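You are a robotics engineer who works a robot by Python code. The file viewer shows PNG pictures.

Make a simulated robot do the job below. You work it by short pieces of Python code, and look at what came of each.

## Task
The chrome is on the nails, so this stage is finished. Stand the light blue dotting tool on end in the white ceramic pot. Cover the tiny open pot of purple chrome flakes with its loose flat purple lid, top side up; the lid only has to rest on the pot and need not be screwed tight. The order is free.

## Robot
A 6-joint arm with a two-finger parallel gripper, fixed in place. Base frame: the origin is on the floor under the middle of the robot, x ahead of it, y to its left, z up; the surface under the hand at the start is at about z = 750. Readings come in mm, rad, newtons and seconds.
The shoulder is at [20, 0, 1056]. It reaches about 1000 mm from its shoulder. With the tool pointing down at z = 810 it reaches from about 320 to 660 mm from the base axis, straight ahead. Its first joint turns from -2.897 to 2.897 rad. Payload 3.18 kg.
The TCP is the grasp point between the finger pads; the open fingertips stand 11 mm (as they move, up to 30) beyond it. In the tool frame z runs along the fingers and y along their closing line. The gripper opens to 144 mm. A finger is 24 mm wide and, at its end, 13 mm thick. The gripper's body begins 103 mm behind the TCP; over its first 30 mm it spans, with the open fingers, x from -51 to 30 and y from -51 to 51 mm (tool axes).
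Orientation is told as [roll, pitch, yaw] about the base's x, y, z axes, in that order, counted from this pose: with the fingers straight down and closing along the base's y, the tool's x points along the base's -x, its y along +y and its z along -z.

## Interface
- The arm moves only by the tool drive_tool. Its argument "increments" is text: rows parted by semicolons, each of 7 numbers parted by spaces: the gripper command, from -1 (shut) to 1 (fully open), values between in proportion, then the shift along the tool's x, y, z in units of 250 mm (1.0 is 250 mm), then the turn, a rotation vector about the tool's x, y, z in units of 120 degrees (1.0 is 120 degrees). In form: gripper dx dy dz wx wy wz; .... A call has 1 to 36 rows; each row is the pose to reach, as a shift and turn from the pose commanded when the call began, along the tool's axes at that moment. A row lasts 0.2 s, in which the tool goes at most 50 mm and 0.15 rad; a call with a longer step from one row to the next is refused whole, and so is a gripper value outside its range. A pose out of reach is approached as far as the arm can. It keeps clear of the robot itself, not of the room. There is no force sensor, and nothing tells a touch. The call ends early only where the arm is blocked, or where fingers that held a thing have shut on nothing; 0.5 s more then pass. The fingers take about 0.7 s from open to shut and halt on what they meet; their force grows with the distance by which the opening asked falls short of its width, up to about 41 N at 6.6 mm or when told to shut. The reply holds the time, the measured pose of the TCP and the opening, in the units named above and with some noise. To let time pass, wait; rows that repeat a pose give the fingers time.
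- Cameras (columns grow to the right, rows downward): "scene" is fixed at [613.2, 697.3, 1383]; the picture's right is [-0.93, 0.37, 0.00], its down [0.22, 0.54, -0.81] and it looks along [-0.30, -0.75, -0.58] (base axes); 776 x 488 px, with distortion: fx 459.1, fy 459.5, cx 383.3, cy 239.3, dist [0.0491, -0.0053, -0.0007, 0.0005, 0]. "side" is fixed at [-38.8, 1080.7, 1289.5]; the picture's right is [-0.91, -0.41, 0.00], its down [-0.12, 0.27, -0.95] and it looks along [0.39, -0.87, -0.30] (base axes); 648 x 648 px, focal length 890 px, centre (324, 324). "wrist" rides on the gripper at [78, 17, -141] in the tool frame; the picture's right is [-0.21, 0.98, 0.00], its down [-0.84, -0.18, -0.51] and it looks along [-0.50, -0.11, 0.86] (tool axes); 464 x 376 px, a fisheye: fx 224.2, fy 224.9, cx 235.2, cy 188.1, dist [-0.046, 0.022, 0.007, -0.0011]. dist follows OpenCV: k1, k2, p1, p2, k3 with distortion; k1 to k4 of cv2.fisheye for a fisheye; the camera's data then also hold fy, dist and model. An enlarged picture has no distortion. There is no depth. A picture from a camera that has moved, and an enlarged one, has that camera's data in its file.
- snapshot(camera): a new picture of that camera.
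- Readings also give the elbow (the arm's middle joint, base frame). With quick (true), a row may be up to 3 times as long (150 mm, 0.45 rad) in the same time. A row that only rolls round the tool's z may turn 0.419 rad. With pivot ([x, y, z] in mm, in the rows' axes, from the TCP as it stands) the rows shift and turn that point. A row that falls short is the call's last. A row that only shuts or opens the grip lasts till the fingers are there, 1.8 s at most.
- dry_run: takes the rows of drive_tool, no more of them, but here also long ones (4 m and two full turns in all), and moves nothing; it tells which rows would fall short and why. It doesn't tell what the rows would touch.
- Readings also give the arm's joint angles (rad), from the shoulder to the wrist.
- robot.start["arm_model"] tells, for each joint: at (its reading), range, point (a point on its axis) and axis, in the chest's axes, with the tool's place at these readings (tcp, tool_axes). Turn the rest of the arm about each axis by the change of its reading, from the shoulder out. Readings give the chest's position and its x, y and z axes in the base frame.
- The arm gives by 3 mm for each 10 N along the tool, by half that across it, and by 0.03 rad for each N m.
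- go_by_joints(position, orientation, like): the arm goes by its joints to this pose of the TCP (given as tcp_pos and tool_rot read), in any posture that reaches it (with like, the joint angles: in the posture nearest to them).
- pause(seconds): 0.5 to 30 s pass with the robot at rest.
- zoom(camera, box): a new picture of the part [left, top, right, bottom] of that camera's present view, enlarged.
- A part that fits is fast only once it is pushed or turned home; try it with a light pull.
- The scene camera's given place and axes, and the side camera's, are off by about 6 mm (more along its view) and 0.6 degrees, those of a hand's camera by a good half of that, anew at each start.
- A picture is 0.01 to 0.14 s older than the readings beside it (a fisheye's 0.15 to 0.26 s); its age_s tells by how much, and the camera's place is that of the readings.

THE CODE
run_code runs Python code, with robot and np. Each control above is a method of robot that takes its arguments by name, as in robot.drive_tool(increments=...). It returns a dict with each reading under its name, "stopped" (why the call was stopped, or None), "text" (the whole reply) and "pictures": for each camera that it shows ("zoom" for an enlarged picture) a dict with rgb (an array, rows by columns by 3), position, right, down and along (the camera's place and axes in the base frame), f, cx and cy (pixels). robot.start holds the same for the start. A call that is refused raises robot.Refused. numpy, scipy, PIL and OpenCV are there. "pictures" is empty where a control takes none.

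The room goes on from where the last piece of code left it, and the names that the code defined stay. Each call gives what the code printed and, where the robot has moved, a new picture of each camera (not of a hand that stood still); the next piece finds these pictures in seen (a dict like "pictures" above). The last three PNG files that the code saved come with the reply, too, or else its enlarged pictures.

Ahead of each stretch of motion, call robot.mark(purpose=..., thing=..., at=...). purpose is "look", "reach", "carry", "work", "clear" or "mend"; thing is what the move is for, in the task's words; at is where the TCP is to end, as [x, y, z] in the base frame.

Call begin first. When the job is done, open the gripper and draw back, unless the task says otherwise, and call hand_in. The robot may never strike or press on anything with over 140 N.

Request:
begin()

```text
The code runs in /workdir/runs/start0.
time: 0.0
tcp_pos: [434.1, 69.8, 956.7]
tool_rot: [0.003, 0.0, -0.001]
gripper_width: 143.7
joint angles: [-0.168, 0.281, 0.0, 2.039, 0.0, 0.822, 0.169]
elbow: [164.8, 23.2, 1424.1]
chest position: [0.8, 0.5, 1055.8]
chest axes: [[1.0, 0.0, 0.0], [0.0, 1.0, 0.0], [0.0, 0.0, 1.0]]
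at 0 s; pictures: scene, wrist, side
```

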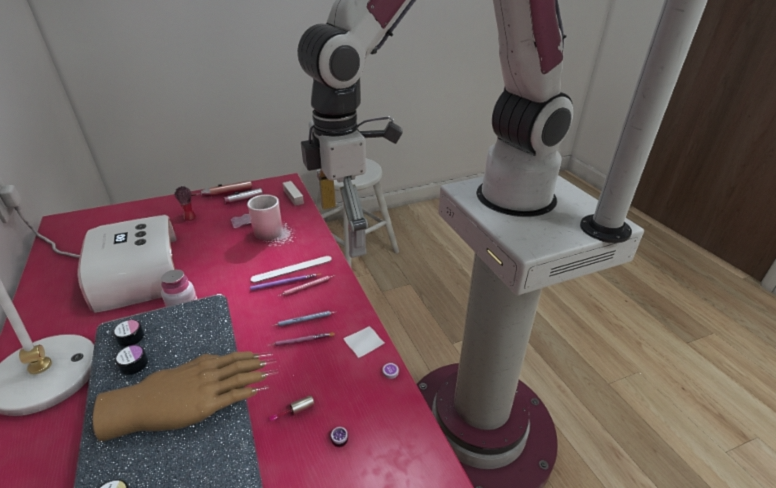

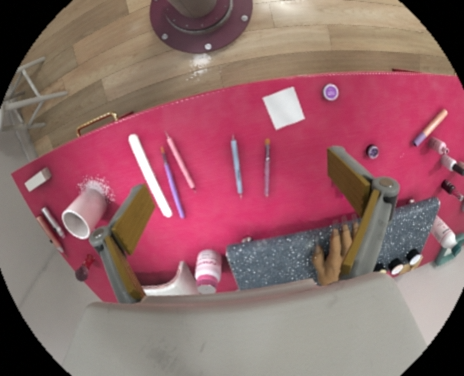

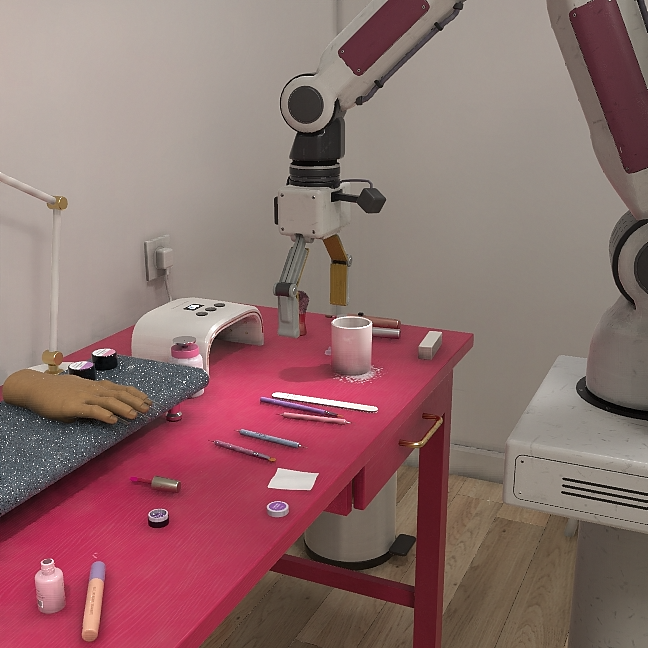

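```python
print(robot.start.keys())
print(robot.start['text'])
print(robot.start['arm_model'])
for k,p in robot.start['pictures'].items():
    print(k,{a:b for a,b in p.items() if a!='rgb'})
import cv2
from PIL import Image
Z={}
def zoom(cam,box,name):
    r=robot.zoom(camera=cam,box=box)
    p=r['pictures']['zoom']; Z[name]=p
    Image.fromarray(p['rgb']).save(name+'.png')
    print(name,p['rgb'].shape,{a:b for a,b in p.items() if a!='rgb'})
    return p
zoom('scene',[265,290,345,360],'s_tool')
zoom('scene',[320,350,410,455],'s_lidpot')
zoom('side',[135,460,305,545],'d_lidpot')
```

```text
dict_keys(['stopped', 'text', 'time', 'tcp_pos', 'tool_rot', 'gripper_width', 'joint angles', 'elbow', 'chest position', 'chest axes', 'pictures', 'arm_model'])
time: 0.0
tcp_pos: [434.1, 69.8, 956.7]
tool_rot: [0.003, 0.0, -0.001]
gripper_width: 143.7
joint angles: [-0.168, 0.281, 0.0, 2.039, 0.0, 0.822, 0.169]
elbow: [164.8, 23.2, 1424.1]
chest position: [0.8, 0.5, 1055.8]
chest axes: [[1.0, 0.0, 0.0], [0.0, 1.0, 0.0], [0.0, 0.0, 1.0]]
{'at': [-0.16825, 0.28152, 0.0, 2.03802, -0.00035, 0.8217, 0.1686], 'range': [[-2.86234, 2.86234], [-1.46608, 2.05949], [0.0, 0.0], [0.03491, 2.56563], [-2.86234, 2.86234], [-2.00713, 0.95993], [-3.00197, 3.00197]], 'point': [[20.0, 0.0, -168.4], [20.0, 0.0, 0.0], [52.3, 5.5, 113.4], [164.0, 24.5, 367.3], [267.5, 42.0, 322.1], [432.8, 70.1, 166.3], [432.8, 70.1, 96.3]], 'axis': [[0.0, 0.0, -1.0], [-0.1675, 0.9859, 0.0], [0.0, 0.0, 0.0], [-0.1675, 0.9859, 0.0], [0.7222, 0.1227, -0.6807], [-0.1677, 0.9858, -0.0003], [0.0004, -0.0002, -1.0]], 'slides': [False, False, False, False, False, False, False], 'tcp': [432.9, 70.1, -99.7], 'tool_axes': [[-1.0, 0.0, -0.0004], [0.0, 1.0, -0.0002], [0.0004, -0.0002, -1.0]]}
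scene {'position': array([ 613.2,  697.3, 1383. ]), 'right': array([-0.9283,  0.3719,  0.    ]), 'down': array([ 0.2174,  0.5425, -0.8115]), 'along': array([-0.3018, -0.7533, -0.5844]), 'f': 459.1, 'cx': 383.3, 'cy': 239.3, 'fy': 459.5, 'dist': array([ 0.0491, -0.0053, -0.0007,  0.0005,  0.    ]), 'model': 'radial', 'age_s': 0.074}
wrist {'position': array([ 355.7,   86.6, 1097.7]), 'right': array([ 0.2092,  0.9779, -0.    ]), 'down': array([ 0.8424, -0.1802,  0.5079]), 'along': array([ 0.4966, -0.1062, -0.8615]), 'f': 224.2, 'cx': 235.2, 'cy': 188.1, 'fy': 224.9, 'dist': array([-0.046 ,  0.022 ,  0.007 , -0.0011]), 'model': 'fisheye', 'age_s': 0.229}
side {'position': array([ -38.8, 1080.7, 1289.5]), 'right': array([-0.9114, -0.4116,  0.    ]), 'down': array([-0.1231,  0.2727, -0.9542]), 'along': array([ 0.3927, -0.8696, -0.2992]), 'f': 890.2, 'cx': 324.0, 'cy': 324.0, 'age_s': 0.082}
s_tool (487, 776, 3) {'position': array([ 613.2,  697.3, 1383. ]), 'right': array([-0.9283,  0.3719,  0.    ]), 'down': array([ 0.2174,  0.5425, -0.8115]), 'along': array([-0.3018, -0.7533, -0.5844]), 'f': 3208.3, 'cx': 933.4, 'cy': -353.1, 'age_s': 0.074}
s_lidpot (487, 776, 3) {'position': array([ 613.2,  697.3, 1383. ]), 'right': array([-0.9283,  0.3719,  0.    ]), 'down': array([ 0.2174,  0.5425, -0.8115]), 'along': array([-0.3018, -0.7533, -0.5844]), 'f': 2167.4, 'cx': 474.1, 'cy': -520.9, 'age_s': 0.074}
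d_lidpot (648, 648, 3) {'position': array([ -38.8, 1080.7, 1289.5]), 'right': array([-0.9114, -0.4116,  0.    ]), 'down': array([-0.1231,  0.2727, -0.9542]), 'along': array([ 0.3927, -0.8696, -0.2992]), 'f': 3393.2, 'cx': 720.4, 'cy': -356.4, 'age_s': 0.082}
at 0 s; pictures: s_tool.png, s_lidpot.png, d_lidpot.png
```

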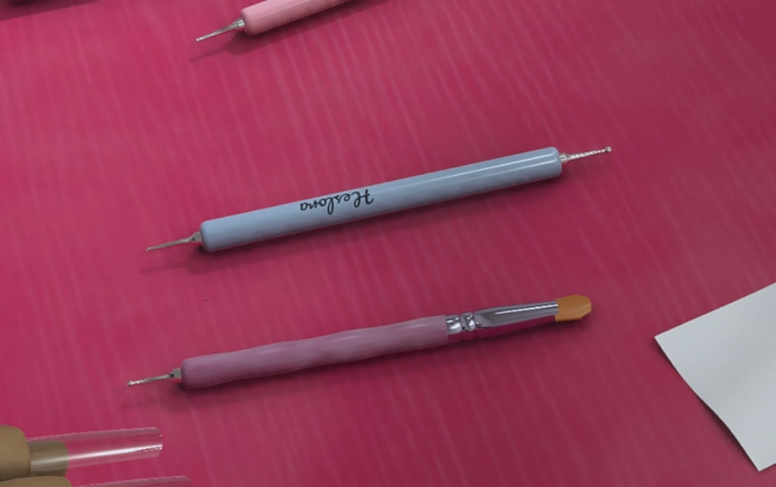

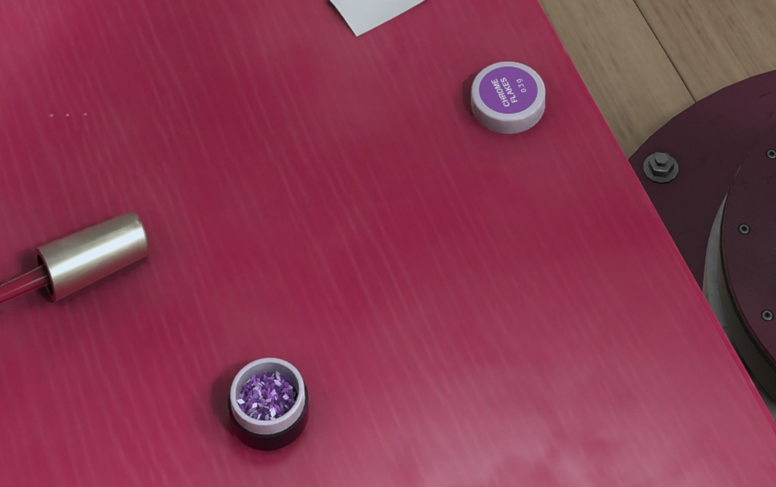

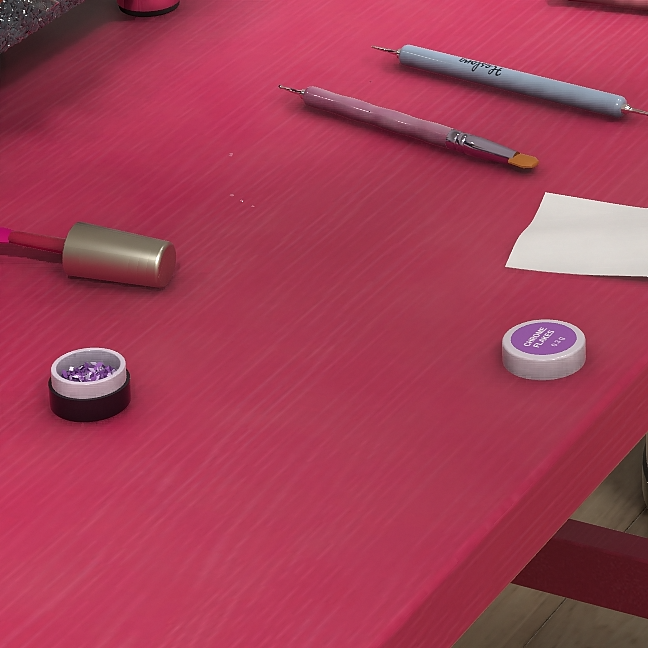

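```python
zoom('scene',[215,180,315,255],'s_mug')
zoom('side',[305,295,405,395],'d_mug')
zoom('side',[220,390,330,480],'d_tool')
```

```text
s_mug (487, 776, 3) {'position': array([ 613.2,  697.3, 1383. ]), 'right': array([-0.9283,  0.3719,  0.    ]), 'down': array([ 0.2174,  0.5425, -0.8115]), 'along': array([-0.3018, -0.7533, -0.5844]), 'f': 2992.6, 'cx': 1155.5, 'cy': 385.3, 'age_s': 0.074}
d_mug (648, 648, 3) {'position': array([ -38.8, 1080.7, 1289.5]), 'right': array([-0.9114, -0.4116,  0.    ]), 'down': array([-0.1231,  0.2727, -0.9542]), 'along': array([ 0.3927, -0.8696, -0.2992]), 'f': 5768.4, 'cx': 123.1, 'cy': 187.9, 'age_s': 0.082}
d_tool (648, 648, 3) {'position': array([ -38.8, 1080.7, 1289.5]), 'right': array([-0.9114, -0.4116,  0.    ]), 'down': array([-0.1231,  0.2727, -0.9542]), 'along': array([ 0.3927, -0.8696, -0.2992]), 'f': 5244.0, 'cx': 612.7, 'cy': -329.9, 'age_s': 0.082}
at 0 s; pictures: s_mug.png, d_mug.png, d_tool.png
```

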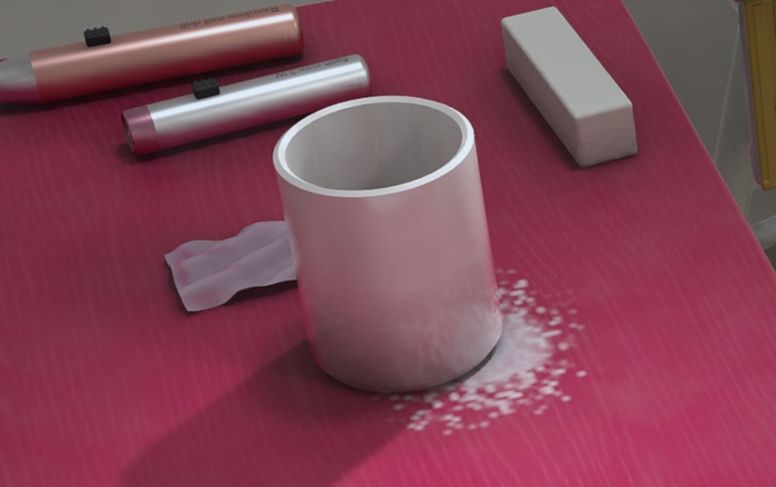

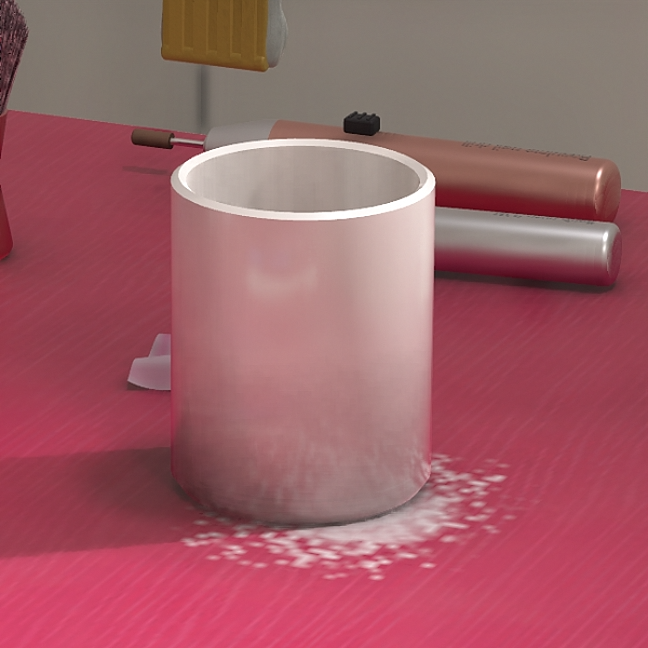

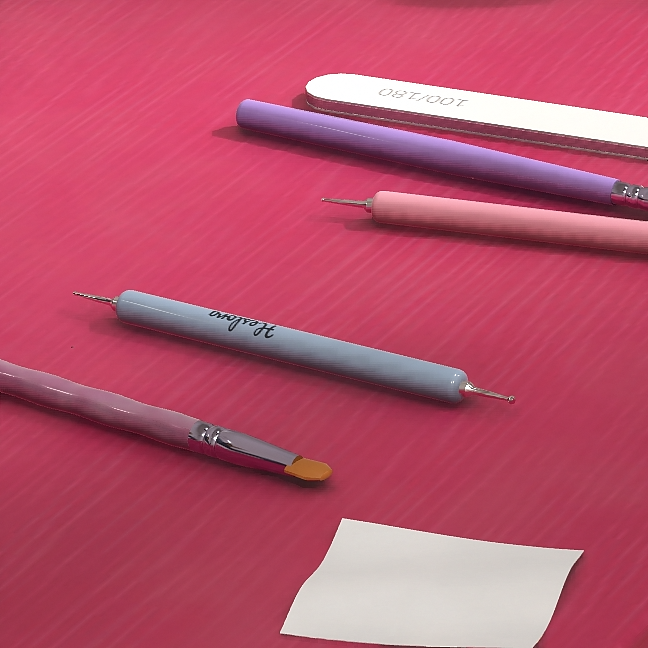

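```python
zoom('wrist',[195,125,285,205],'w_tool')
zoom('wrist',[305,75,400,170],'w_lidpot')
zoom('wrist',[45,170,135,250],'w_mug')
```

```text
w_tool (464, 464, 3) {'position': array([ 355.7,   86.6, 1097.7]), 'right': array([ 0.2092,  0.9779, -0.    ]), 'down': array([ 0.8424, -0.1802,  0.5079]), 'along': array([ 0.4966, -0.1062, -0.8615]), 'f': 1103.0, 'cx': 206.5, 'cy': 352.3, 'age_s': 0.229}
w_lidpot (464, 464, 3) {'position': array([ 355.7,   86.6, 1097.7]), 'right': array([ 0.2092,  0.9779, -0.    ]), 'down': array([ 0.8424, -0.1802,  0.5079]), 'along': array([ 0.4966, -0.1062, -0.8615]), 'f': 632.1, 'cx': -205.0, 'cy': 487.1, 'age_s': 0.229}
w_mug (464, 464, 3) {'position': array([ 355.7,   86.6, 1097.7]), 'right': array([ 0.2092,  0.9779, -0.    ]), 'down': array([ 0.8424, -0.1802,  0.5079]), 'along': array([ 0.4966, -0.1062, -0.8615]), 'f': 629.1, 'cx': 768.8, 'cy': 142.3, 'age_s': 0.229}
at 0 s; pictures: w_tool.png, w_lidpot.png, w_mug.png
```

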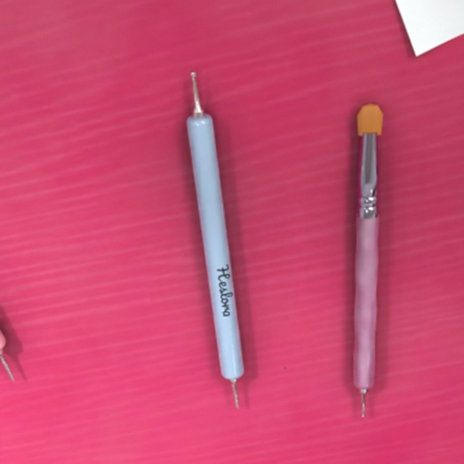

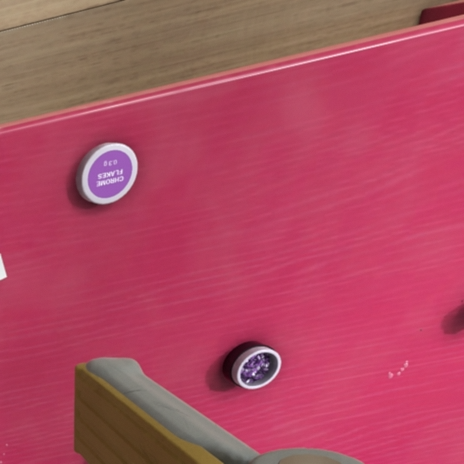

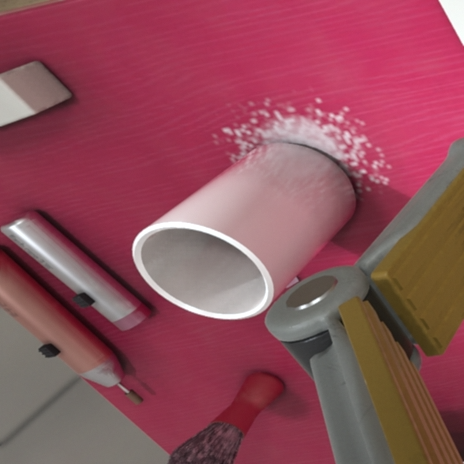

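```python
def ray(p,u,v):
    d=p['along']+p['right']*(u-p['cx'])/p['f']+p['down']*(v-p['cy'])/p.get('fy',p['f'])
    return np.array(p['position'],float),d/np.linalg.norm(d)
def tri(obs):
    A=np.zeros((3,3));b=np.zeros(3);rs=[]
    for n,u,v in obs:
        o,d=ray(Z[n],u,v);M=np.eye(3)-np.outer(d,d);A+=M;b+=M@o;rs.append((o,d,M))
    x=np.linalg.solve(A,b)
    return x.round(1),[round(float(np.linalg.norm(M@(x-o))),1) for o,d,M in rs]
def onz(n,u,v,z):
    o,d=ray(Z[n],u,v);return (o+d*(z-o[2])/d[2]).round(1)
pts={
'tipNear':[('s_tool',609,149),('d_tool',512,399),('w_tool',193.5,74)],
'tipFar':[('s_tool',148,248.5),('d_tool',75,294),('w_tool',237.5,407)],
'bodyNear':[('s_tool',560,161),('d_tool',466,387),('w_tool',199.5,116)],
'bodyFar':[('s_tool',201,237),('d_tool',118,304),('w_tool',232.5,378)],
'lidtop':[('s_lidpot',508.5,89.5),('d_lidpot',544,338),('w_lidpot',110,173)],
'pottop':[('s_lidpot',267.5,391),('d_lidpot',88.5,365),('w_lidpot',258.5,367.5)],
'mugtop':[('s_mug',373.5,146),('d_mug',303,179),('w_mug',203,270.5)],
'paperc':[('s_tool',655,337),('d_tool',342,518),('w_tool',416,56)],
}
for k,o in pts.items():
    print(k,tri(o),[onz(*a,754 if 'Near' in k or 'Far' in k else 760) for a in o])
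zoom('scene',[378,358,404,384],'s_lid')
zoom('scene',[326,423,352,449],'s_pot')
zoom('side',[138,498,178,538],'d_pot')
zoom('side',[258,490,298,530],'d_lid')
```

```text
tipNear (array([454. ,  60.5, 748.8]), [6.1, 6.9, 1.1]) [array([459.4,  73.1, 754. ]), array([448.7,  59.1, 754. ]), array([453.5,  61.5, 754. ])]
tipFar (array([580.6,  49.5, 748.6]), [6.7, 7.5, 2.1]) [array([584.3,  63.1, 754. ]), array([573. ,  49.3, 754. ]), array([579.4,  50.6, 754. ])]
bodyNear (array([467.6,  59.2, 748.5]), [6.6, 7.6, 1.6]) [array([473.3,  72.5, 754. ]), array([461.5,  57.7, 754. ]), array([467.2,  60.5, 754. ])]
bodyFar (array([567.1,  50.6, 748.9]), [6.5, 7.0, 2.2]) [array([570.4,  64.2, 754. ]), array([560.3,  50.1, 754. ]), array([566.5,  51.3, 754. ])]
lidtop (array([411.5, 231.3, 753.9]), [5.7, 6.1, 0.7]) [array([417.5, 241.6, 760. ]), array([405.5, 232.2, 760. ]), array([411. , 229.3, 760. ])]
pottop (array([527.8, 313.8, 759.9]), [6.2, 6.4, 0.9]) [array([531.2, 320.1, 760. ]), array([526.8, 305.6, 760. ]), array([528.7, 314. , 760. ])]
mugtop (array([ 527.4, -280.1,  824. ]), [8.2, 7.1, 1.7]) [array([ 521.3, -374.6,  760. ]), array([ 609.4, -489.4,  760. ]), array([ 569.6, -368.9,  760. ])]
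paperc (array([463.2, 130.8, 748.1]), [6.1, 6.7, 1.1]) [array([470. , 148.2, 760. ]), array([451.4, 141.6, 760. ]), array([460.6, 129.9, 760. ])]
s_lid (487, 776, 3) {'position': array([ 613.2,  697.3, 1383. ]), 'right': array([-0.9283,  0.3719,  0.    ]), 'down': array([ 0.2174,  0.5425, -0.8115]), 'along': array([-0.3018, -0.7533, -0.5844]), 'f': 7260.9, 'cx': 266.7, 'cy': -1829.8, 'age_s': 0.074}
s_pot (487, 776, 3) {'position': array([ 613.2,  697.3, 1383. ]), 'right': array([-0.9283,  0.3719,  0.    ]), 'down': array([ 0.2174,  0.5425, -0.8115]), 'along': array([-0.3018, -0.7533, -0.5844]), 'f': 7260.9, 'cx': 1083.7, 'cy': -2839.2, 'age_s': 0.074}
d_pot (648, 648, 3) {'position': array([ -38.8, 1080.7, 1289.5]), 'right': array([-0.9114, -0.4116,  0.    ]), 'down': array([-0.1231,  0.2727, -0.9542]), 'along': array([ 0.3927, -0.8696, -0.2992]), 'f': 14242.9, 'cx': 2980.0, 'cy': -2780.0, 'age_s': 0.082}
d_lid (648, 648, 3) {'position': array([ -38.8, 1080.7, 1289.5]), 'right': array([-0.9114, -0.4116,  0.    ]), 'down': array([-0.1231,  0.2727, -0.9542]), 'along': array([ 0.3927, -0.8696, -0.2992]), 'f': 14242.9, 'cx': 1060.0, 'cy': -2652.0, 'age_s': 0.082}
at 0 s; pictures: s_pot.png, d_pot.png, d_lid.png
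```

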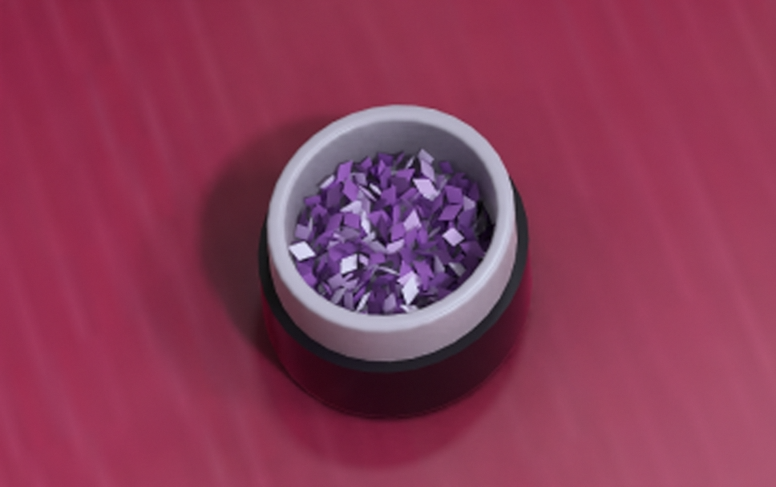

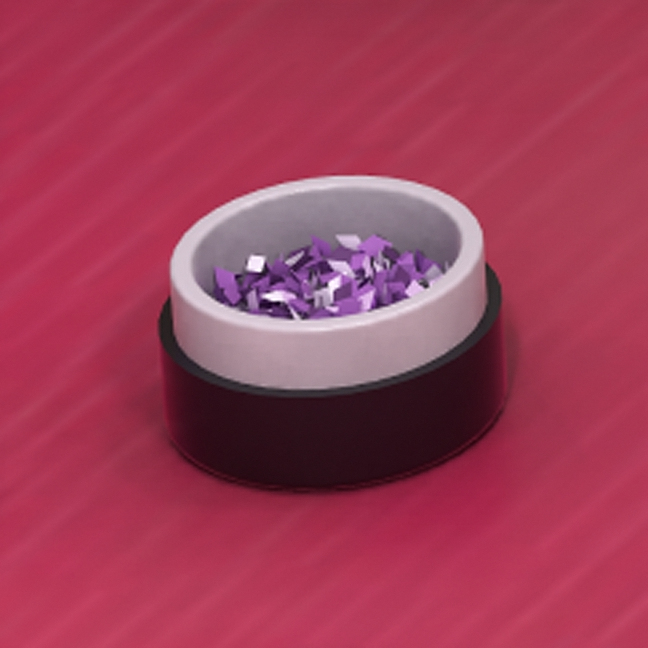

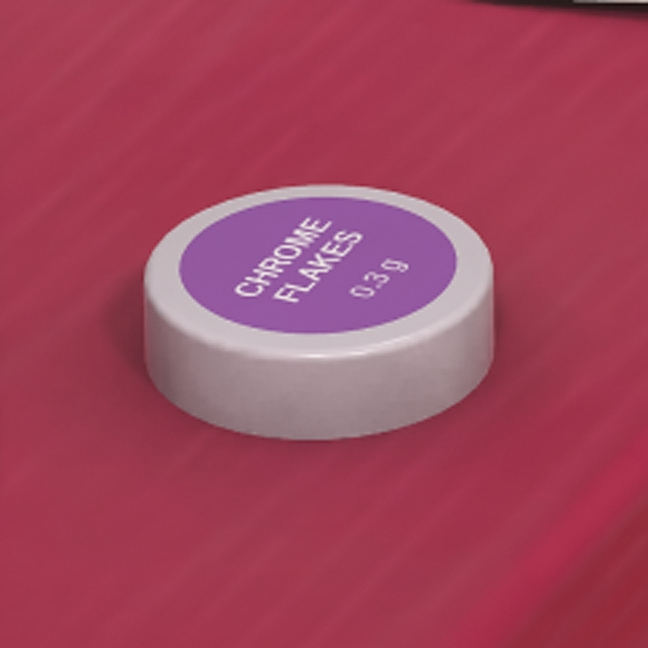

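```python
def zoom(cam,box,name,save=True):
    r=robot.zoom(camera=cam,box=[float(b) for b in box])
    p=r['pictures']['zoom']; p['cam']=cam; p['rd']={k:r.get(k) for k in ['tcp_pos','tool_rot','gripper_width','joint angles','time']}; Z[name]=p
    if save: Image.fromarray(p['rgb']).save(name+'.png')
    print(name,p['rgb'].shape,p['f'],p['cx'],p['cy'],p['rd'])
    return p
for n in Z: Z[n]['cam']={'s':'scene','d':'side','w':'wrist'}[n[0]]
zoom('scene',[300,165,390,265],'s_f0')
zoom('side',[258,230,368,340],'d_f0')
zoom('wrist',[315,135,410,230],'w_fR0')
r=robot.snapshot(camera='wrist');print(r['text'],r.keys(),{a:b for a,b in r['pictures']['wrist'].items() if a!='rgb'})
```

```text
s_f0 (487, 776, 3) 2241.3 574.6 361.8 {'tcp_pos': None, 'tool_rot': None, 'gripper_width': None, 'joint angles': None, 'time': None}
d_f0 (648, 648, 3) 5244.0 388.8 553.7 {'tcp_pos': None, 'tool_rot': None, 'gripper_width': None, 'joint angles': None, 'time': None}
w_fR0 (464, 464, 3) 689.1 -257.9 255.8 {'tcp_pos': None, 'tool_rot': None, 'gripper_width': None, 'joint angles': None, 'time': None}
taken dict_keys(['stopped', 'text', 'taken', 'pictures']) {'position': array([ 355.7,   86.6, 1097.7]), 'right': array([ 0.2092,  0.9779, -0.    ]), 'down': array([ 0.8424, -0.1802,  0.5079]), 'along': array([ 0.4966, -0.1062, -0.8615]), 'f': 224.2, 'cx': 235.2, 'cy': 188.1, 'fy': 224.9, 'dist': array([-0.046 ,  0.022 ,  0.007 , -0.0011]), 'model': 'fisheye', 'age_s': 0.229}
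at 0 s; pictures: s_f0.png, d_f0.png, w_fR0.png
```

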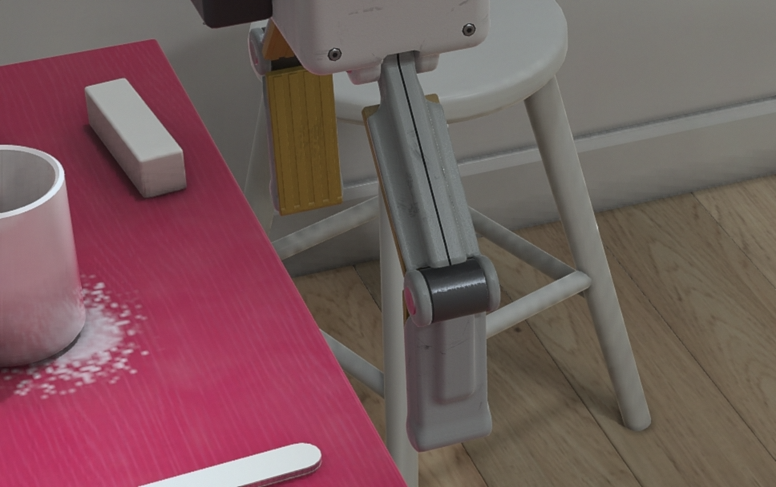

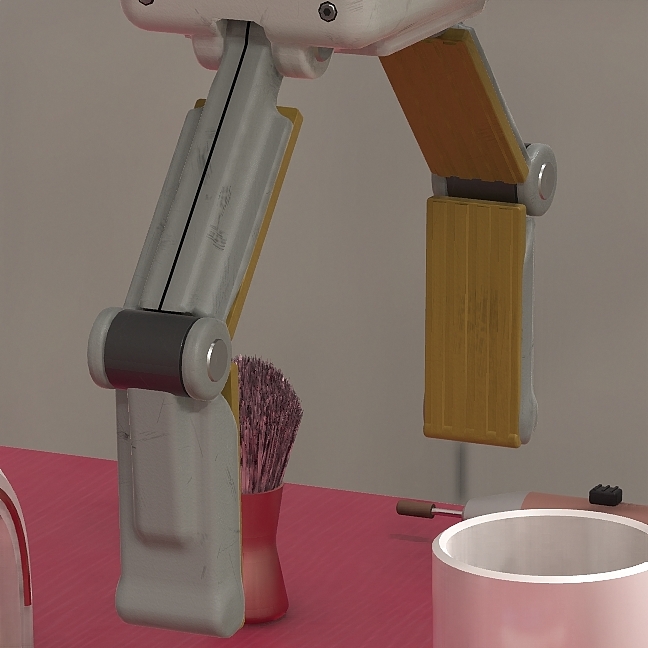

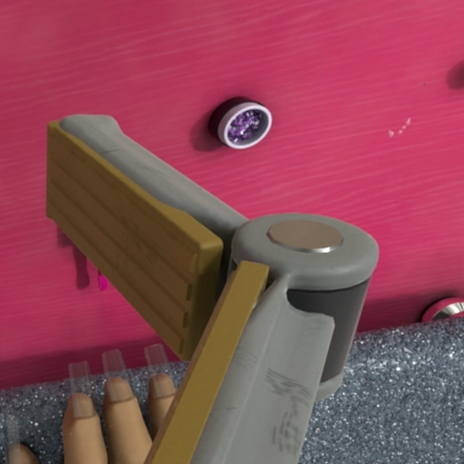

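```python
def zoom(cam,box,name,save=True):
    r=robot.zoom(camera=cam,box=[float(b) for b in box])
    p=r['pictures']['zoom']; p['cam']=cam; p['k']=K; Z[name]=p
    if save: Image.fromarray(p['rgb']).save(name+'.png')
    print(name,p['rgb'].shape,p['f'],p['cx'],p['cy'])
    return p
K=0
for n in Z: Z[n]['k']=0
zoom('wrist',[95,175,170,260],'w_fL0')
zoom('scene',[305,172,350,215],'s_fL0')
zoom('side',[315,250,375,310],'d_fL0')
```

```text
w_fL0 (464, 464, 3) 985.7 760.6 71.3
s_fL0 (487, 776, 3) 5215.8 1020.9 762.8
d_fL0 (648, 648, 3) 9614.0 97.2 799.2
at 0 s; pictures: w_fL0.png, s_fL0.png, d_fL0.png
```

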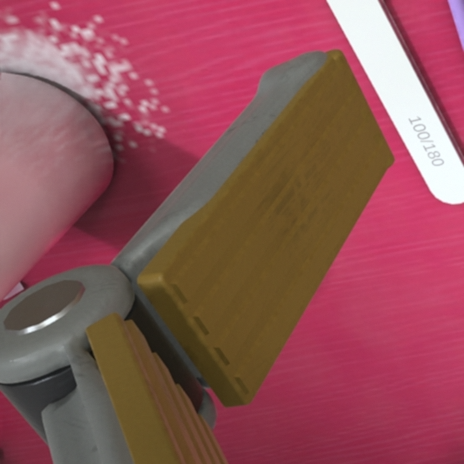

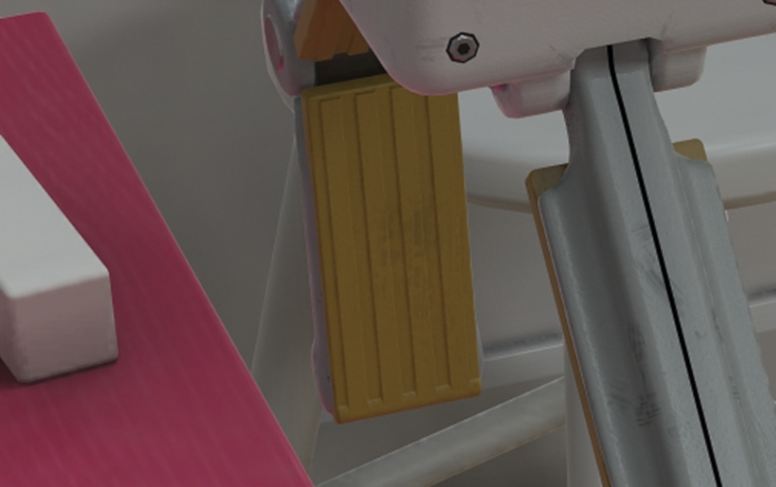

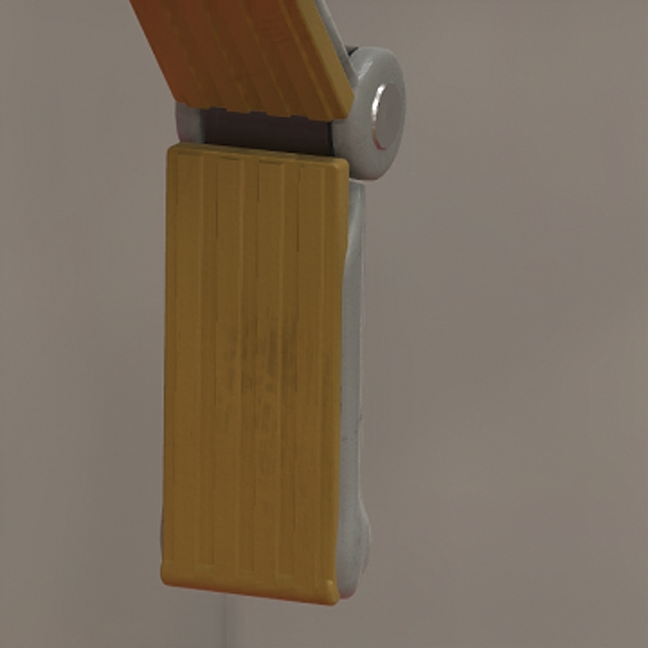

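```python
zoom('wrist',[255,70,345,160],'w_pap0')
zoom('scene',[325,320,405,382],'s_pap0')
zoom('side',[255,450,330,525],'d_pap0')
```

```text
w_pap0 (464, 464, 3) 877.0 -75.1 574.4
s_pap0 (487, 776, 3) 3640.0 532.9 -638.6
d_pap0 (648, 648, 3) 7691.2 596.2 -1088.6
at 0 s; pictures: w_pap0.png, s_pap0.png, d_pap0.png
```

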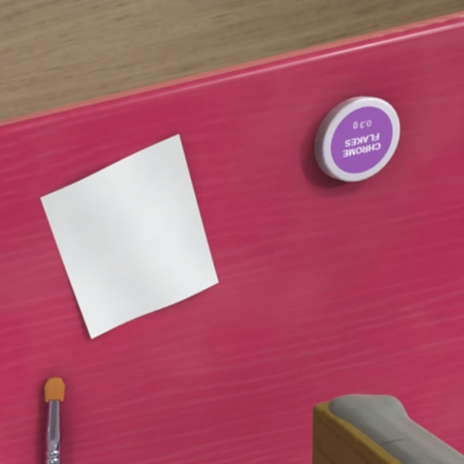

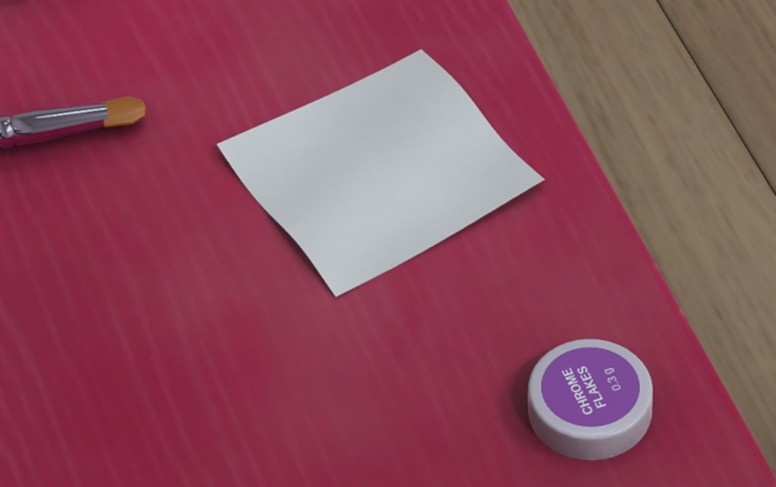

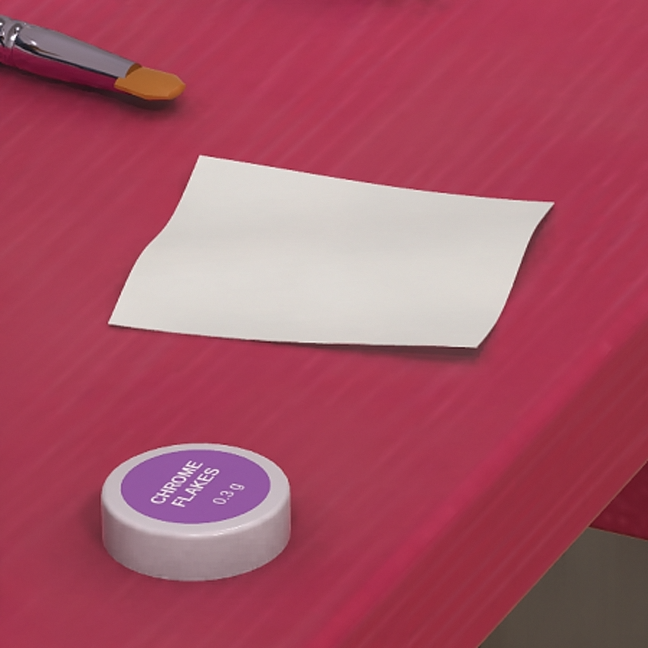

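```python
from scipy.spatial.transform import Rotation as Rot
from scipy.optimize import least_squares
np.set_printoptions(suppress=True,precision=3,linewidth=160)
R0=np.diag([-1.,1,-1])
def Rrpy(rpy): return Rot.from_euler('xyz',rpy).as_matrix()@R0
def camR(p):
    M=np.array([p['right'],p['down'],p['along']]).T
    u,s,vt=np.linalg.svd(M);return u@vt
w0=robot.start['pictures']['wrist']
P0=np.array([434.0,69.9,956.7])
mR=R0.T@camR(w0); mt=R0.T@(w0['position']-P0); print(mt)
def pose_from_cam(p):
    R=camR(p)@mR.T; return p['position']-R@mt,R
POSE={0:pose_from_cam(w0)}
W={k:list(v) for k,v in pts.items() if k not in('paperc','bodyNear','bodyFar')}
W['papA']=[('w_pap0',91,339),('s_pap0',217,145),('d_pap0',199.5,155)]
W['papB']=[('w_pap0',40.5,198.5),('s_pap0',422,49.5),('d_pap0',554.5,202.5)]
W['papC']=[('w_pap0',179,133.5),('s_pap0',545,179.5),('d_pap0',476.5,347.5)]
W['papD']=[('w_pap0',218.5,283),('s_pap0',336,296.5),('d_pap0',108,323.5)]
W['lidtop']=[('w_pap0',361.5,139.5),('s_pap0',590.3,387),('d_lid',318,264.5)]
W['pottop']=[('w_fR0',247,124.5),('s_pot',391,218),('d_pot',327,254)]
# tool-frame points: name -> (function of params, obs)
TP={'hw':(12,.5),'hy0':(71.9,.5),'zt0':(11,.6),'zp0':(-45,10),'hyp0':(71.9,1.0),'kx':(15,5),'ky0':(80,10),'kz0':(-50,10)}
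T=[
(lambda q:[q['hw'],-q['hy0'],q['zt0']],[('w_fL0',340,50),('s_fL0',481.5,395),('d_fL0',334,605)]),
(lambda q:[-q['hw'],-q['hy0'],q['zt0']],[('w_fL0',395.5,160),('s_fL0',337,423),('d_fL0',160,584)]),
(lambda q:[q['hw'],-q['hyp0'],q['zp0']],[('w_fL0',160,277),('d_fL0',340,160)]),
(lambda q:[-q['hw'],-q['hyp0'],q['zp0']],[('w_fL0',248,404),('d_fL0',167,147),('s_fL0',308,96)]),
(lambda q:[q['hw'],q['hy0'],q['zt0']],[('w_fR0',47.5,122.5)]),
(lambda q:[-q['hw'],q['hy0'],q['zt0']],[('w_fR0',46.5,216)]),
(lambda q:[q['hw'],q['hyp0'],q['zp0']],[('w_fR0',200,247)]),
(lambda q:[-q['hw'],q['hyp0'],q['zp0']],[('w_fR0',184,361)]),
(lambda q:[q['kx'],-q['ky0'],q['kz0']],[('w_fL0',43,305),('d_fL0',389,116)]),
(lambda q:[q['kx'],q['ky0'],q['kz0']],[('w_fR0',305,234),('d_f0',218,360)]),
]
CAL={c:np.zeros(6) for c in['scene','side','wrist']};DP={}
def toolpose(k,dp=None):
    dp=DP if dp is None else dp
    P,R=POSE[k];d=dp.get(k,np.zeros(6))
    return P+d[:3],Rot.from_rotvec(d[3:]).as_matrix()@R
def campose(p,cal=None,dp=None):
    cal=CAL if cal is None else cal
    c=cal[p['cam']];dR=Rot.from_rotvec(c[3:]).as_matrix()
    if p['cam']=='wrist':
        P,R=toolpose(p['k'],dp);return P+R@(mt+mR@c[:3]),R@mR@dR
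    R=camR(p);return p['position']+R@c[:3],R@dR
def proj(n,X,cp=None):
    p=Z[n];o,R=campose(p) if cp is None else cp
    x=(np.asarray(X,float)-o)@R
    return np.stack([p['cx']+p['f']*x[...,0]/x[...,2],p['cy']+p['f']*x[...,1]/x[...,2]],-1)
def ray(p,u,v):
    o,R=campose(p);d=R@np.array([(u-p['cx'])/p['f'],(v-p['cy'])/p['f'],1]);return o,d/np.linalg.norm(d)
def BA(verbose=True,sp=0.4,sr=0.002):
    global CAL,DP,WX,TQ
    cams=list(CAL);ks=list(POSE);wn=list(W);tn=list(TP)
    x0=np.concatenate([CAL[c] for c in cams]+[DP.get(k,np.zeros(6)) for k in ks]+[tri(W[n])[0] for n in wn]+[[TP[n][0] for n in tn]])
    def un(x):
        i=0;cal={c:x[6*j:6*j+6] for j,c in enumerate(cams)};i=18
        dp={k:x[i+6*j:i+6*j+6] for j,k in enumerate(ks)};i+=6*len(ks)
        wx={n:x[i+3*j:i+3*j+3] for j,n in enumerate(wn)};i+=3*len(wn)
        return cal,dp,wx,dict(zip(tn,x[i:]))
    names={o[0] for v in W.values() for o in v}|{o[0] for f,v in T for o in v}
    def res(x,lab=None):
        cal,dp,wx,q=un(x);r=[]
        cp={n:campose(Z[n],cal,dp) for n in names};tp={k:toolpose(k,dp) for k in ks}
        def add(X,n,u,v,l):
            e=proj(n,X,cp[n])-[u,v];p=Z[n]
            mm=((X-cp[n][0])@cp[n][1][:,2])/p['f'];s=np.hypot(1.0,(0.15 if l[0]!='T' else 0.35)/mm)
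            r.extend(e/s)
            if lab is not None: lab.append((l,n,e.round(1),(e*mm).round(2)))
        for n in wn:
            for o in W[n]: add(wx[n],*o,n)
        for j,(f,obs) in enumerate(T):
            for o in obs:
                P,R=tp[Z[o[0]]['k']];add(P+R@np.array(f(q)),*o,'T%d'%j)
        for c in cams:
            s=np.array([4,4,7,.007,.007,.007])*(0.6 if c=='wrist' else 1);r.extend(cal[c]/s)
        for k in ks: r.extend(dp[k]/np.array([sp]*3+[sr]*3))
        r.extend([(q[n]-TP[n][0])/TP[n][1] for n in tn])
        return np.array(r)
    s=least_squares(res,x0,x_scale='jac')
    CAL,DP,WX,TQ=un(s.x);sd=un(np.sqrt(np.diag(np.linalg.inv(s.jac.T@s.jac))))
    print('chi2',2*s.cost,'dof',len(s.fun)-len(x0))
    for c in cams: print(c,CAL[c][:3],np.degrees(CAL[c][3:]))
    for k in ks: print('pose',k,DP[k][:3],np.degrees(DP[k][3:]))
    for n in wn: print(n,WX[n].round(1),sd[2][n].round(1))
    print({n:round(float(v),1) for n,v in TQ.items()})
    lab=[];res(s.x,lab)
    for l in lab:
        if verbose and np.abs(l[3]).max()>0.45: print(l)
BA()
```

```text
[  78.3   16.7 -141. ]
chi2 38.96201620151335 dof 65
scene [-1.613  0.969  9.274] [0.557 0.3   0.273]
side [-0.145 -0.385  3.984] [-0.051 -0.189  0.028]
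wrist [-0.886 -0.73   2.593] [0.15  0.111 0.02 ]
pose 0 [-0.015  0.035  0.026] [ 0.04  -0.023  0.034]
tipNear [452.2  61.7 754.3] [0.7 0.7 1.2]
tipFar [577.   50.9 753.9] [1.  0.8 1.3]
lidtop [411.1 229.4 757.4] [0.8 0.9 1.2]
pottop [526.5 311.2 762.6] [1.  1.2 1.3]
mugtop [ 522.2 -264.8  833.7] [1.  2.  1.3]
papA [461.7 130.4 752.7] [0.8 0.7 1.2]
papB [407.2 118.5 750.6] [0.8 0.7 1.2]
papC [396.5 168.7 752.7] [0.8 0.8 1.2]
papD [451.  180.6 750.6] [0.8 0.8 1.3]
{'hw': 11.8, 'hy0': 72.3, 'zt0': 10.9, 'zp0': -46.2, 'hyp0': 73.9, 'kx': 13.3, 'ky0': 86.5, 'kz0': -49.8}
('pottop', 'w_fR0', array([0.7, 2.1]), array([0.37, 1.05]))
('mugtop', 'w_mug', array([0.8, 2.1]), array([0.43, 1.13]))
('T7', 'w_fR0', array([-0.6,  3. ]), array([-0.11,  0.51]))
at 0 s; pictures: none, as the robot has not moved
```

```python
CMD=[P0.copy(),R0.copy(),144.0]
LOG=[]
def rows_for(path):
    P,R,_=CMD;out=[]
    for p,r,g in path:
        d=R.T@(np.asarray(p)-P)/250;w=Rot.from_matrix(R.T@r).as_rotvec()/np.radians(120)
        out.append(' '.join('%.6f'%v for v in [np.clip(g/72-1,-1,1),*d,*w]))
    return '; '.join(out)
def drive(path):
    global K
    r=robot.drive_tool(increments=rows_for(path))
    CMD[0],CMD[1],CMD[2]=np.array(path[-1][0],float),path[-1][1].copy(),path[-1][2]
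    K+=1
    w=robot.snapshot(camera='wrist')['pictures']['wrist']
    POSE[K]=pose_from_cam(w)
    LOG.append((K,CMD[0].copy(),CMD[1].copy(),{k:v for k,v in r.items() if k!='pictures'}))
    print('K',K,'stopped',r['stopped']);print(r['text'])
    print('cmd',CMD[0],Rot.from_matrix(CMD[1]@R0.T).as_euler('xyz'),'campose',POSE[K][0],Rot.from_matrix(POSE[K][1]@R0.T).as_euler('xyz').round(4).tolist())
    return r
def ease(t): return 0.5-0.5*np.cos(np.pi*np.clip(t,0,1))
def bez(ctrl,n=400):
    from math import comb
    c=np.array(ctrl,float);m=len(c)-1;t=np.linspace(0,1,n)[:,None]
    return sum(comb(m,i)*t**i*(1-t)**(m-i)*c[i] for i in range(m+1))
def curve(ctrl,R1=None,g=None,n=None,vmax=40,rspan=(0,1),gspan=(0,0.7)):
    P,R,g0=CMD;R1=R if R1 is None else R1;g=g0 if g is None else g
    pts_=bez([P]+list(ctrl));s=np.r_[0,np.cumsum(np.linalg.norm(np.diff(pts_,axis=0),axis=1))]
    w=Rot.from_matrix(R1@R.T).as_rotvec()
    if n is None: n=int(max(3,np.ceil(s[-1]*1.571/vmax),np.ceil(np.linalg.norm(w)*1.571/0.13/(rspan[1]-rspan[0]))))
    out=[]
    for i in range(1,n+1):
        t=i/n;p=np.array([np.interp(ease(t)*s[-1],s,pts_[:,j]) for j in range(3)])
        a=ease((t-rspan[0])/(rspan[1]-rspan[0]));b=np.clip((t-gspan[0])/(gspan[1]-gspan[0]),0,1)
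        out.append((p,Rot.from_rotvec(w*a).as_matrix()@R,g0+(g-g0)*b))
    return out
L=WX['lidtop']
path=curve([[425,160,945],[L[0],L[1],890],[L[0],L[1],808]],g=46)
print(len(path),robot.dry_run(increments=rows_for(path))['text'])
robot.mark(purpose='reach',thing='flat purple lid',at=[float(L[0]),float(L[1]),781.5])
r=drive(path)
```

```text
10 every row is in reach
K 1 stopped None
time: 2.5
tcp_pos: [409.3, 230.3, 808.3]
tool_rot: [-0.002, -0.002, -0.002]
gripper_width: 45.8
joint angles: [-0.534, 0.623, 0.0, 2.032, -0.007, 0.487, 0.541]
elbow: [244.1, 132.4, 1353.3]
joints allow a turn about the tool's z of: [2.443, -3.491]
chest position: [0.8, 0.5, 1055.8]
chest axes: [[1.0, 0.0, 0.0], [0.0, 1.0, 0.0], [0.0, 0.0, 1.0]]
cmd [411.119 229.353 808.   ] [0. 0. 0.] campose [410.642 229.159 807.224] [-0.0048, -0.0018, -0.0009]
at 2 s; pictures: scene, wrist, side
```

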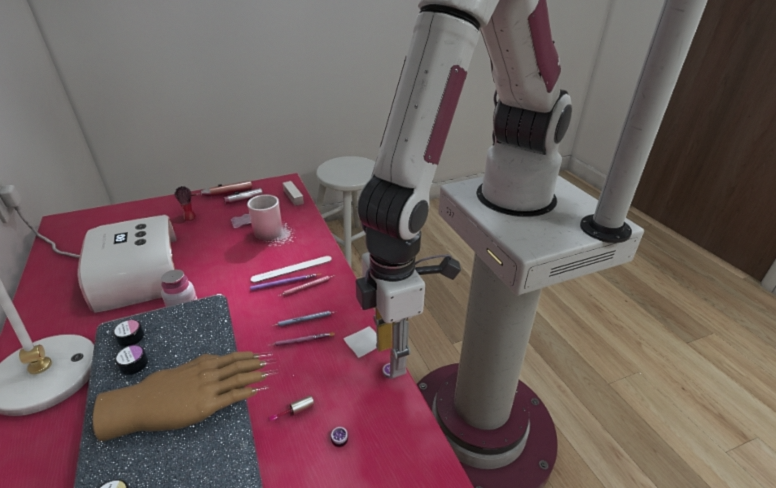

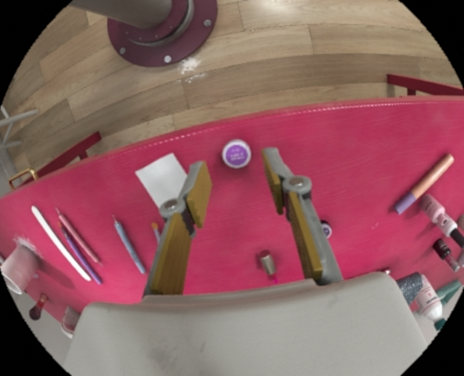

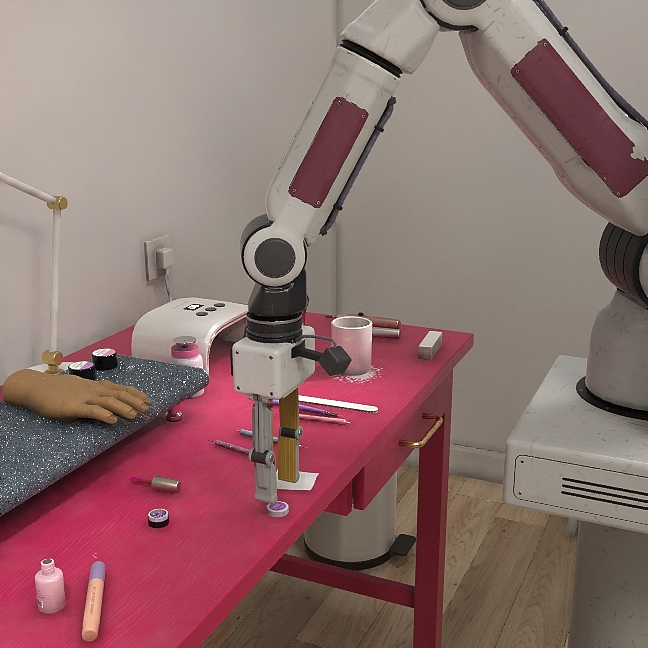

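```python
zoom('wrist',[185,115,290,220],'w1')
zoom('side',[240,455,310,525],'d1')
zoom('scene',[360,325,425,385],'s1')
```

```text
w1 (464, 464, 3) 929.8 221.1 325.2
d1 (648, 648, 3) 8240.5 777.6 -1212.7
s1 (487, 776, 3) 3764.2 312.8 -701.0
at 2 s; pictures: w1.png, d1.png, s1.png
```

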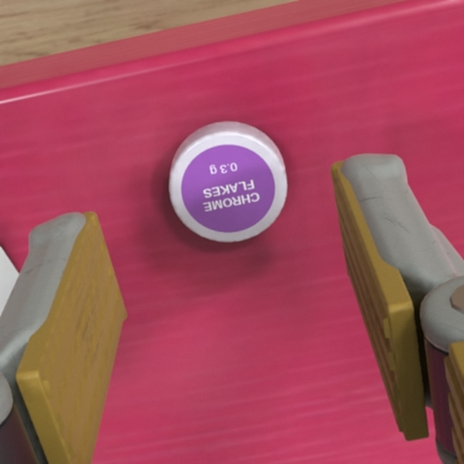

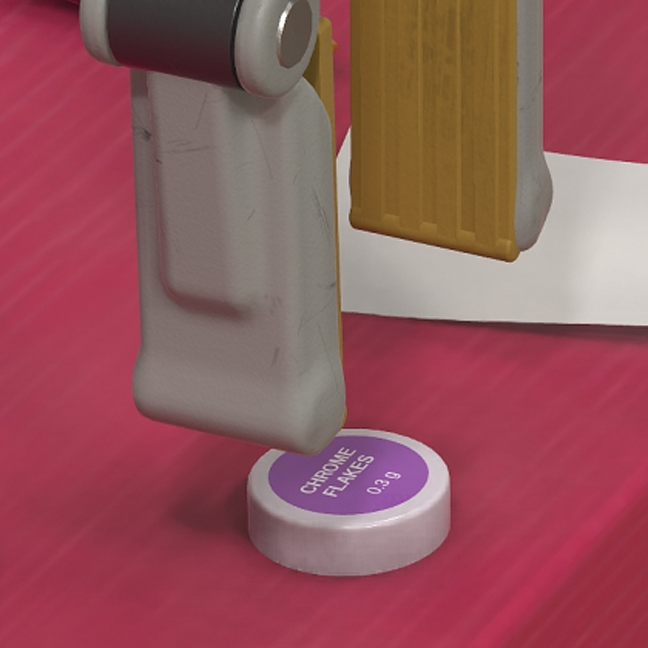

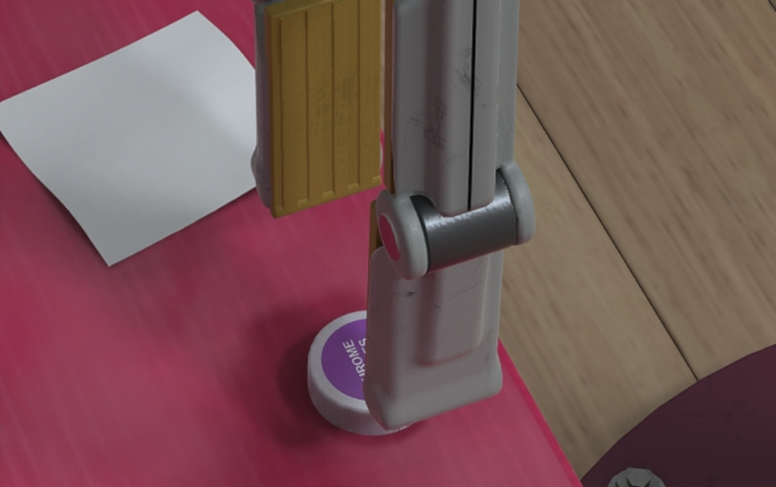

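```python
zoom('wrist',[120,140,200,220],'w1p')
zoom('wrist',[95,205,175,285],'w1t')
```

```text
w1p (464, 464, 3) 1092.3 636.9 277.5
w1t (464, 464, 3) 879.9 707.5 -45.8
at 2 s; pictures: w1p.png, w1t.png
```

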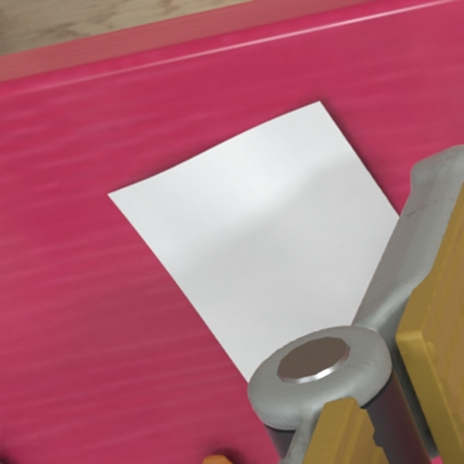

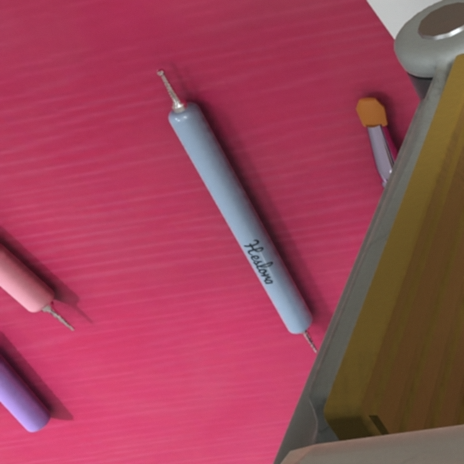

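```python
from scipy.ndimage import map_coordinates,gaussian_filter
def label_ell(n,u,v):
    im=gaussian_filter(Z[n]['rgb'].astype(float),(0.8,0.8,0))
    s=(im[...,2]-im[...,1])/(im[...,2]+im[...,1]+1)
    m=((s>0.16)&(im[...,2]>im[...,0]*0.98)).astype(np.uint8)
    cs,_=cv2.findContours(m,cv2.RETR_EXTERNAL,cv2.CHAIN_APPROX_NONE)
    c=max([c for c in cs if cv2.pointPolygonTest(c,(float(u),float(v)),False)>=0],key=len)
    return cv2.fitEllipse(c)
for a in [('w_pap0',361.5,139.5),('s_pap0',590.3,387),('d_lid',318,264.5),('w1',228,188)]: print(a,label_ell(*a))
e=label_ell('w1',228,188)
W['lidtop']=[(a[0],*(np.array(label_ell(*a)[0])+0.5)) for a in [('w_pap0',361.5,139.5),('s_pap0',590.3,387),('d_lid',318,264.5),('w1',228,188)]]
W['papB'].append(('w1p',107,194.5));W['papC'].append(('w1p',320.5,100.5))
W['tipNear'].append(('w1t',160.5,72.5))
TP.update({'hy1':(22.9,.6),'zt1':(30,2),'ky1':(37,5),'kz1':(-30,5)})
T+=[
(lambda q:[q['hw'],-q['hy1'],q['zt1']],[('w1',95.5,211),('d1',514,263)]),
(lambda q:[-q['hw'],-q['hy1'],q['zt1']],[('w1',127.5,315),('s1',274,218),('d1',350,227)]),
(lambda q:[q['hw'],q['hy1'],q['zt1']],[('w1',331.5,164)]),
(lambda q:[-q['hw'],q['hy1'],q['zt1']],[('w1',347,272)]),
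(lambda q:[q['kx'],-q['ky1'],q['kz1']],[('w1p',313,357.5)]),
(lambda q:[q['kx'],q['ky1'],q['kz1']],[('d1',296,34)]),
]
BA(sp=0.6,sr=0.003)
```

```text
('w_pap0', 361.5, 139.5) ((361.1663818359375, 139.49334716796875), (53.989261627197266, 70.69974517822266), 36.07036209106445)
('s_pap0', 590.3, 387) ((589.8963623046875, 386.5412292480469), (78.379150390625, 97.73330688476562), 91.47184753417969)
('d_lid', 318, 264.5) ((317.6800231933594, 264.9063720703125), (134.65135192871094, 275.6254577636719), 87.97459411621094)
('w1', 228, 188) ((227.63671875, 187.98858642578125), (86.22332763671875, 92.24021911621094), 88.2593765258789)
chi2 90.68235685482153 dof 91
scene [-1.817  1.56   5.347] [0.54  0.365 0.194]
side [-0.344 -1.307 -2.77 ] [-0.143 -0.167 -0.076]
wrist [-0.576 -0.889  1.904] [ 0.07   0.015 -0.02 ]
pose 0 [-0.341  0.154 -0.719] [0.152 0.161 0.081]
pose 1 [ 0.304 -0.141  0.737] [-0.237 -0.24   0.075]
tipNear [451.8  61.8 752.1] [0.6 0.7 0.9]
tipFar [577.2  50.9 751.4] [0.8 0.8 1. ]
lidtop [410.2 230.2 755.1] [0.6 0.6 0.9]
pottop [526.4 312.7 760.5] [0.7 0.7 1. ]
mugtop [ 522.3 -266.5  831.7] [1.  1.9 1.3]
papA [461.3 130.9 750.5] [0.6 0.6 0.9]
papB [406.4 119.  748.4] [0.6 0.6 0.9]
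papC [395.5 169.5 750.7] [0.6 0.6 0.9]
papD [450.5 181.4 748.4] [0.6 0.6 0.9]
{'hw': 11.9, 'hy0': 72.5, 'zt0': 10.9, 'zp0': -46.5, 'hyp0': 74.2, 'kx': 13.2, 'ky0': 87.0, 'kz0': -49.9, 'hy1': 23.3, 'zt1': 30.8, 'ky1': 37.6, 'kz1': -30.4}
('lidtop', 'w1', array([1.9, 3. ]), array([0.43, 0.67]))
('pottop', 'w_fR0', array([0.7, 2.5]), array([0.35, 1.25]))
('mugtop', 'w_mug', array([0.9, 1.6]), array([0.5 , 0.86]))
('T7', 'w_fR0', array([-0.9,  3.6]), array([-0.15,  0.62]))
('T10', 'w1', array([ 0.5, -2.5]), array([ 0.11, -0.49]))
('T10', 'd1', array([-6.5, -3.6]), array([-0.86, -0.48]))
('T11', 'w1', array([-0.2, -3.9]), array([-0.05, -0.81]))
('T11', 's1', array([-4.3, -0.3]), array([-0.89, -0.07]))
('T11', 'd1', array([-2.6, -3.5]), array([-0.34, -0.46]))
at 2 s; pictures: none, as the robot has not moved
```

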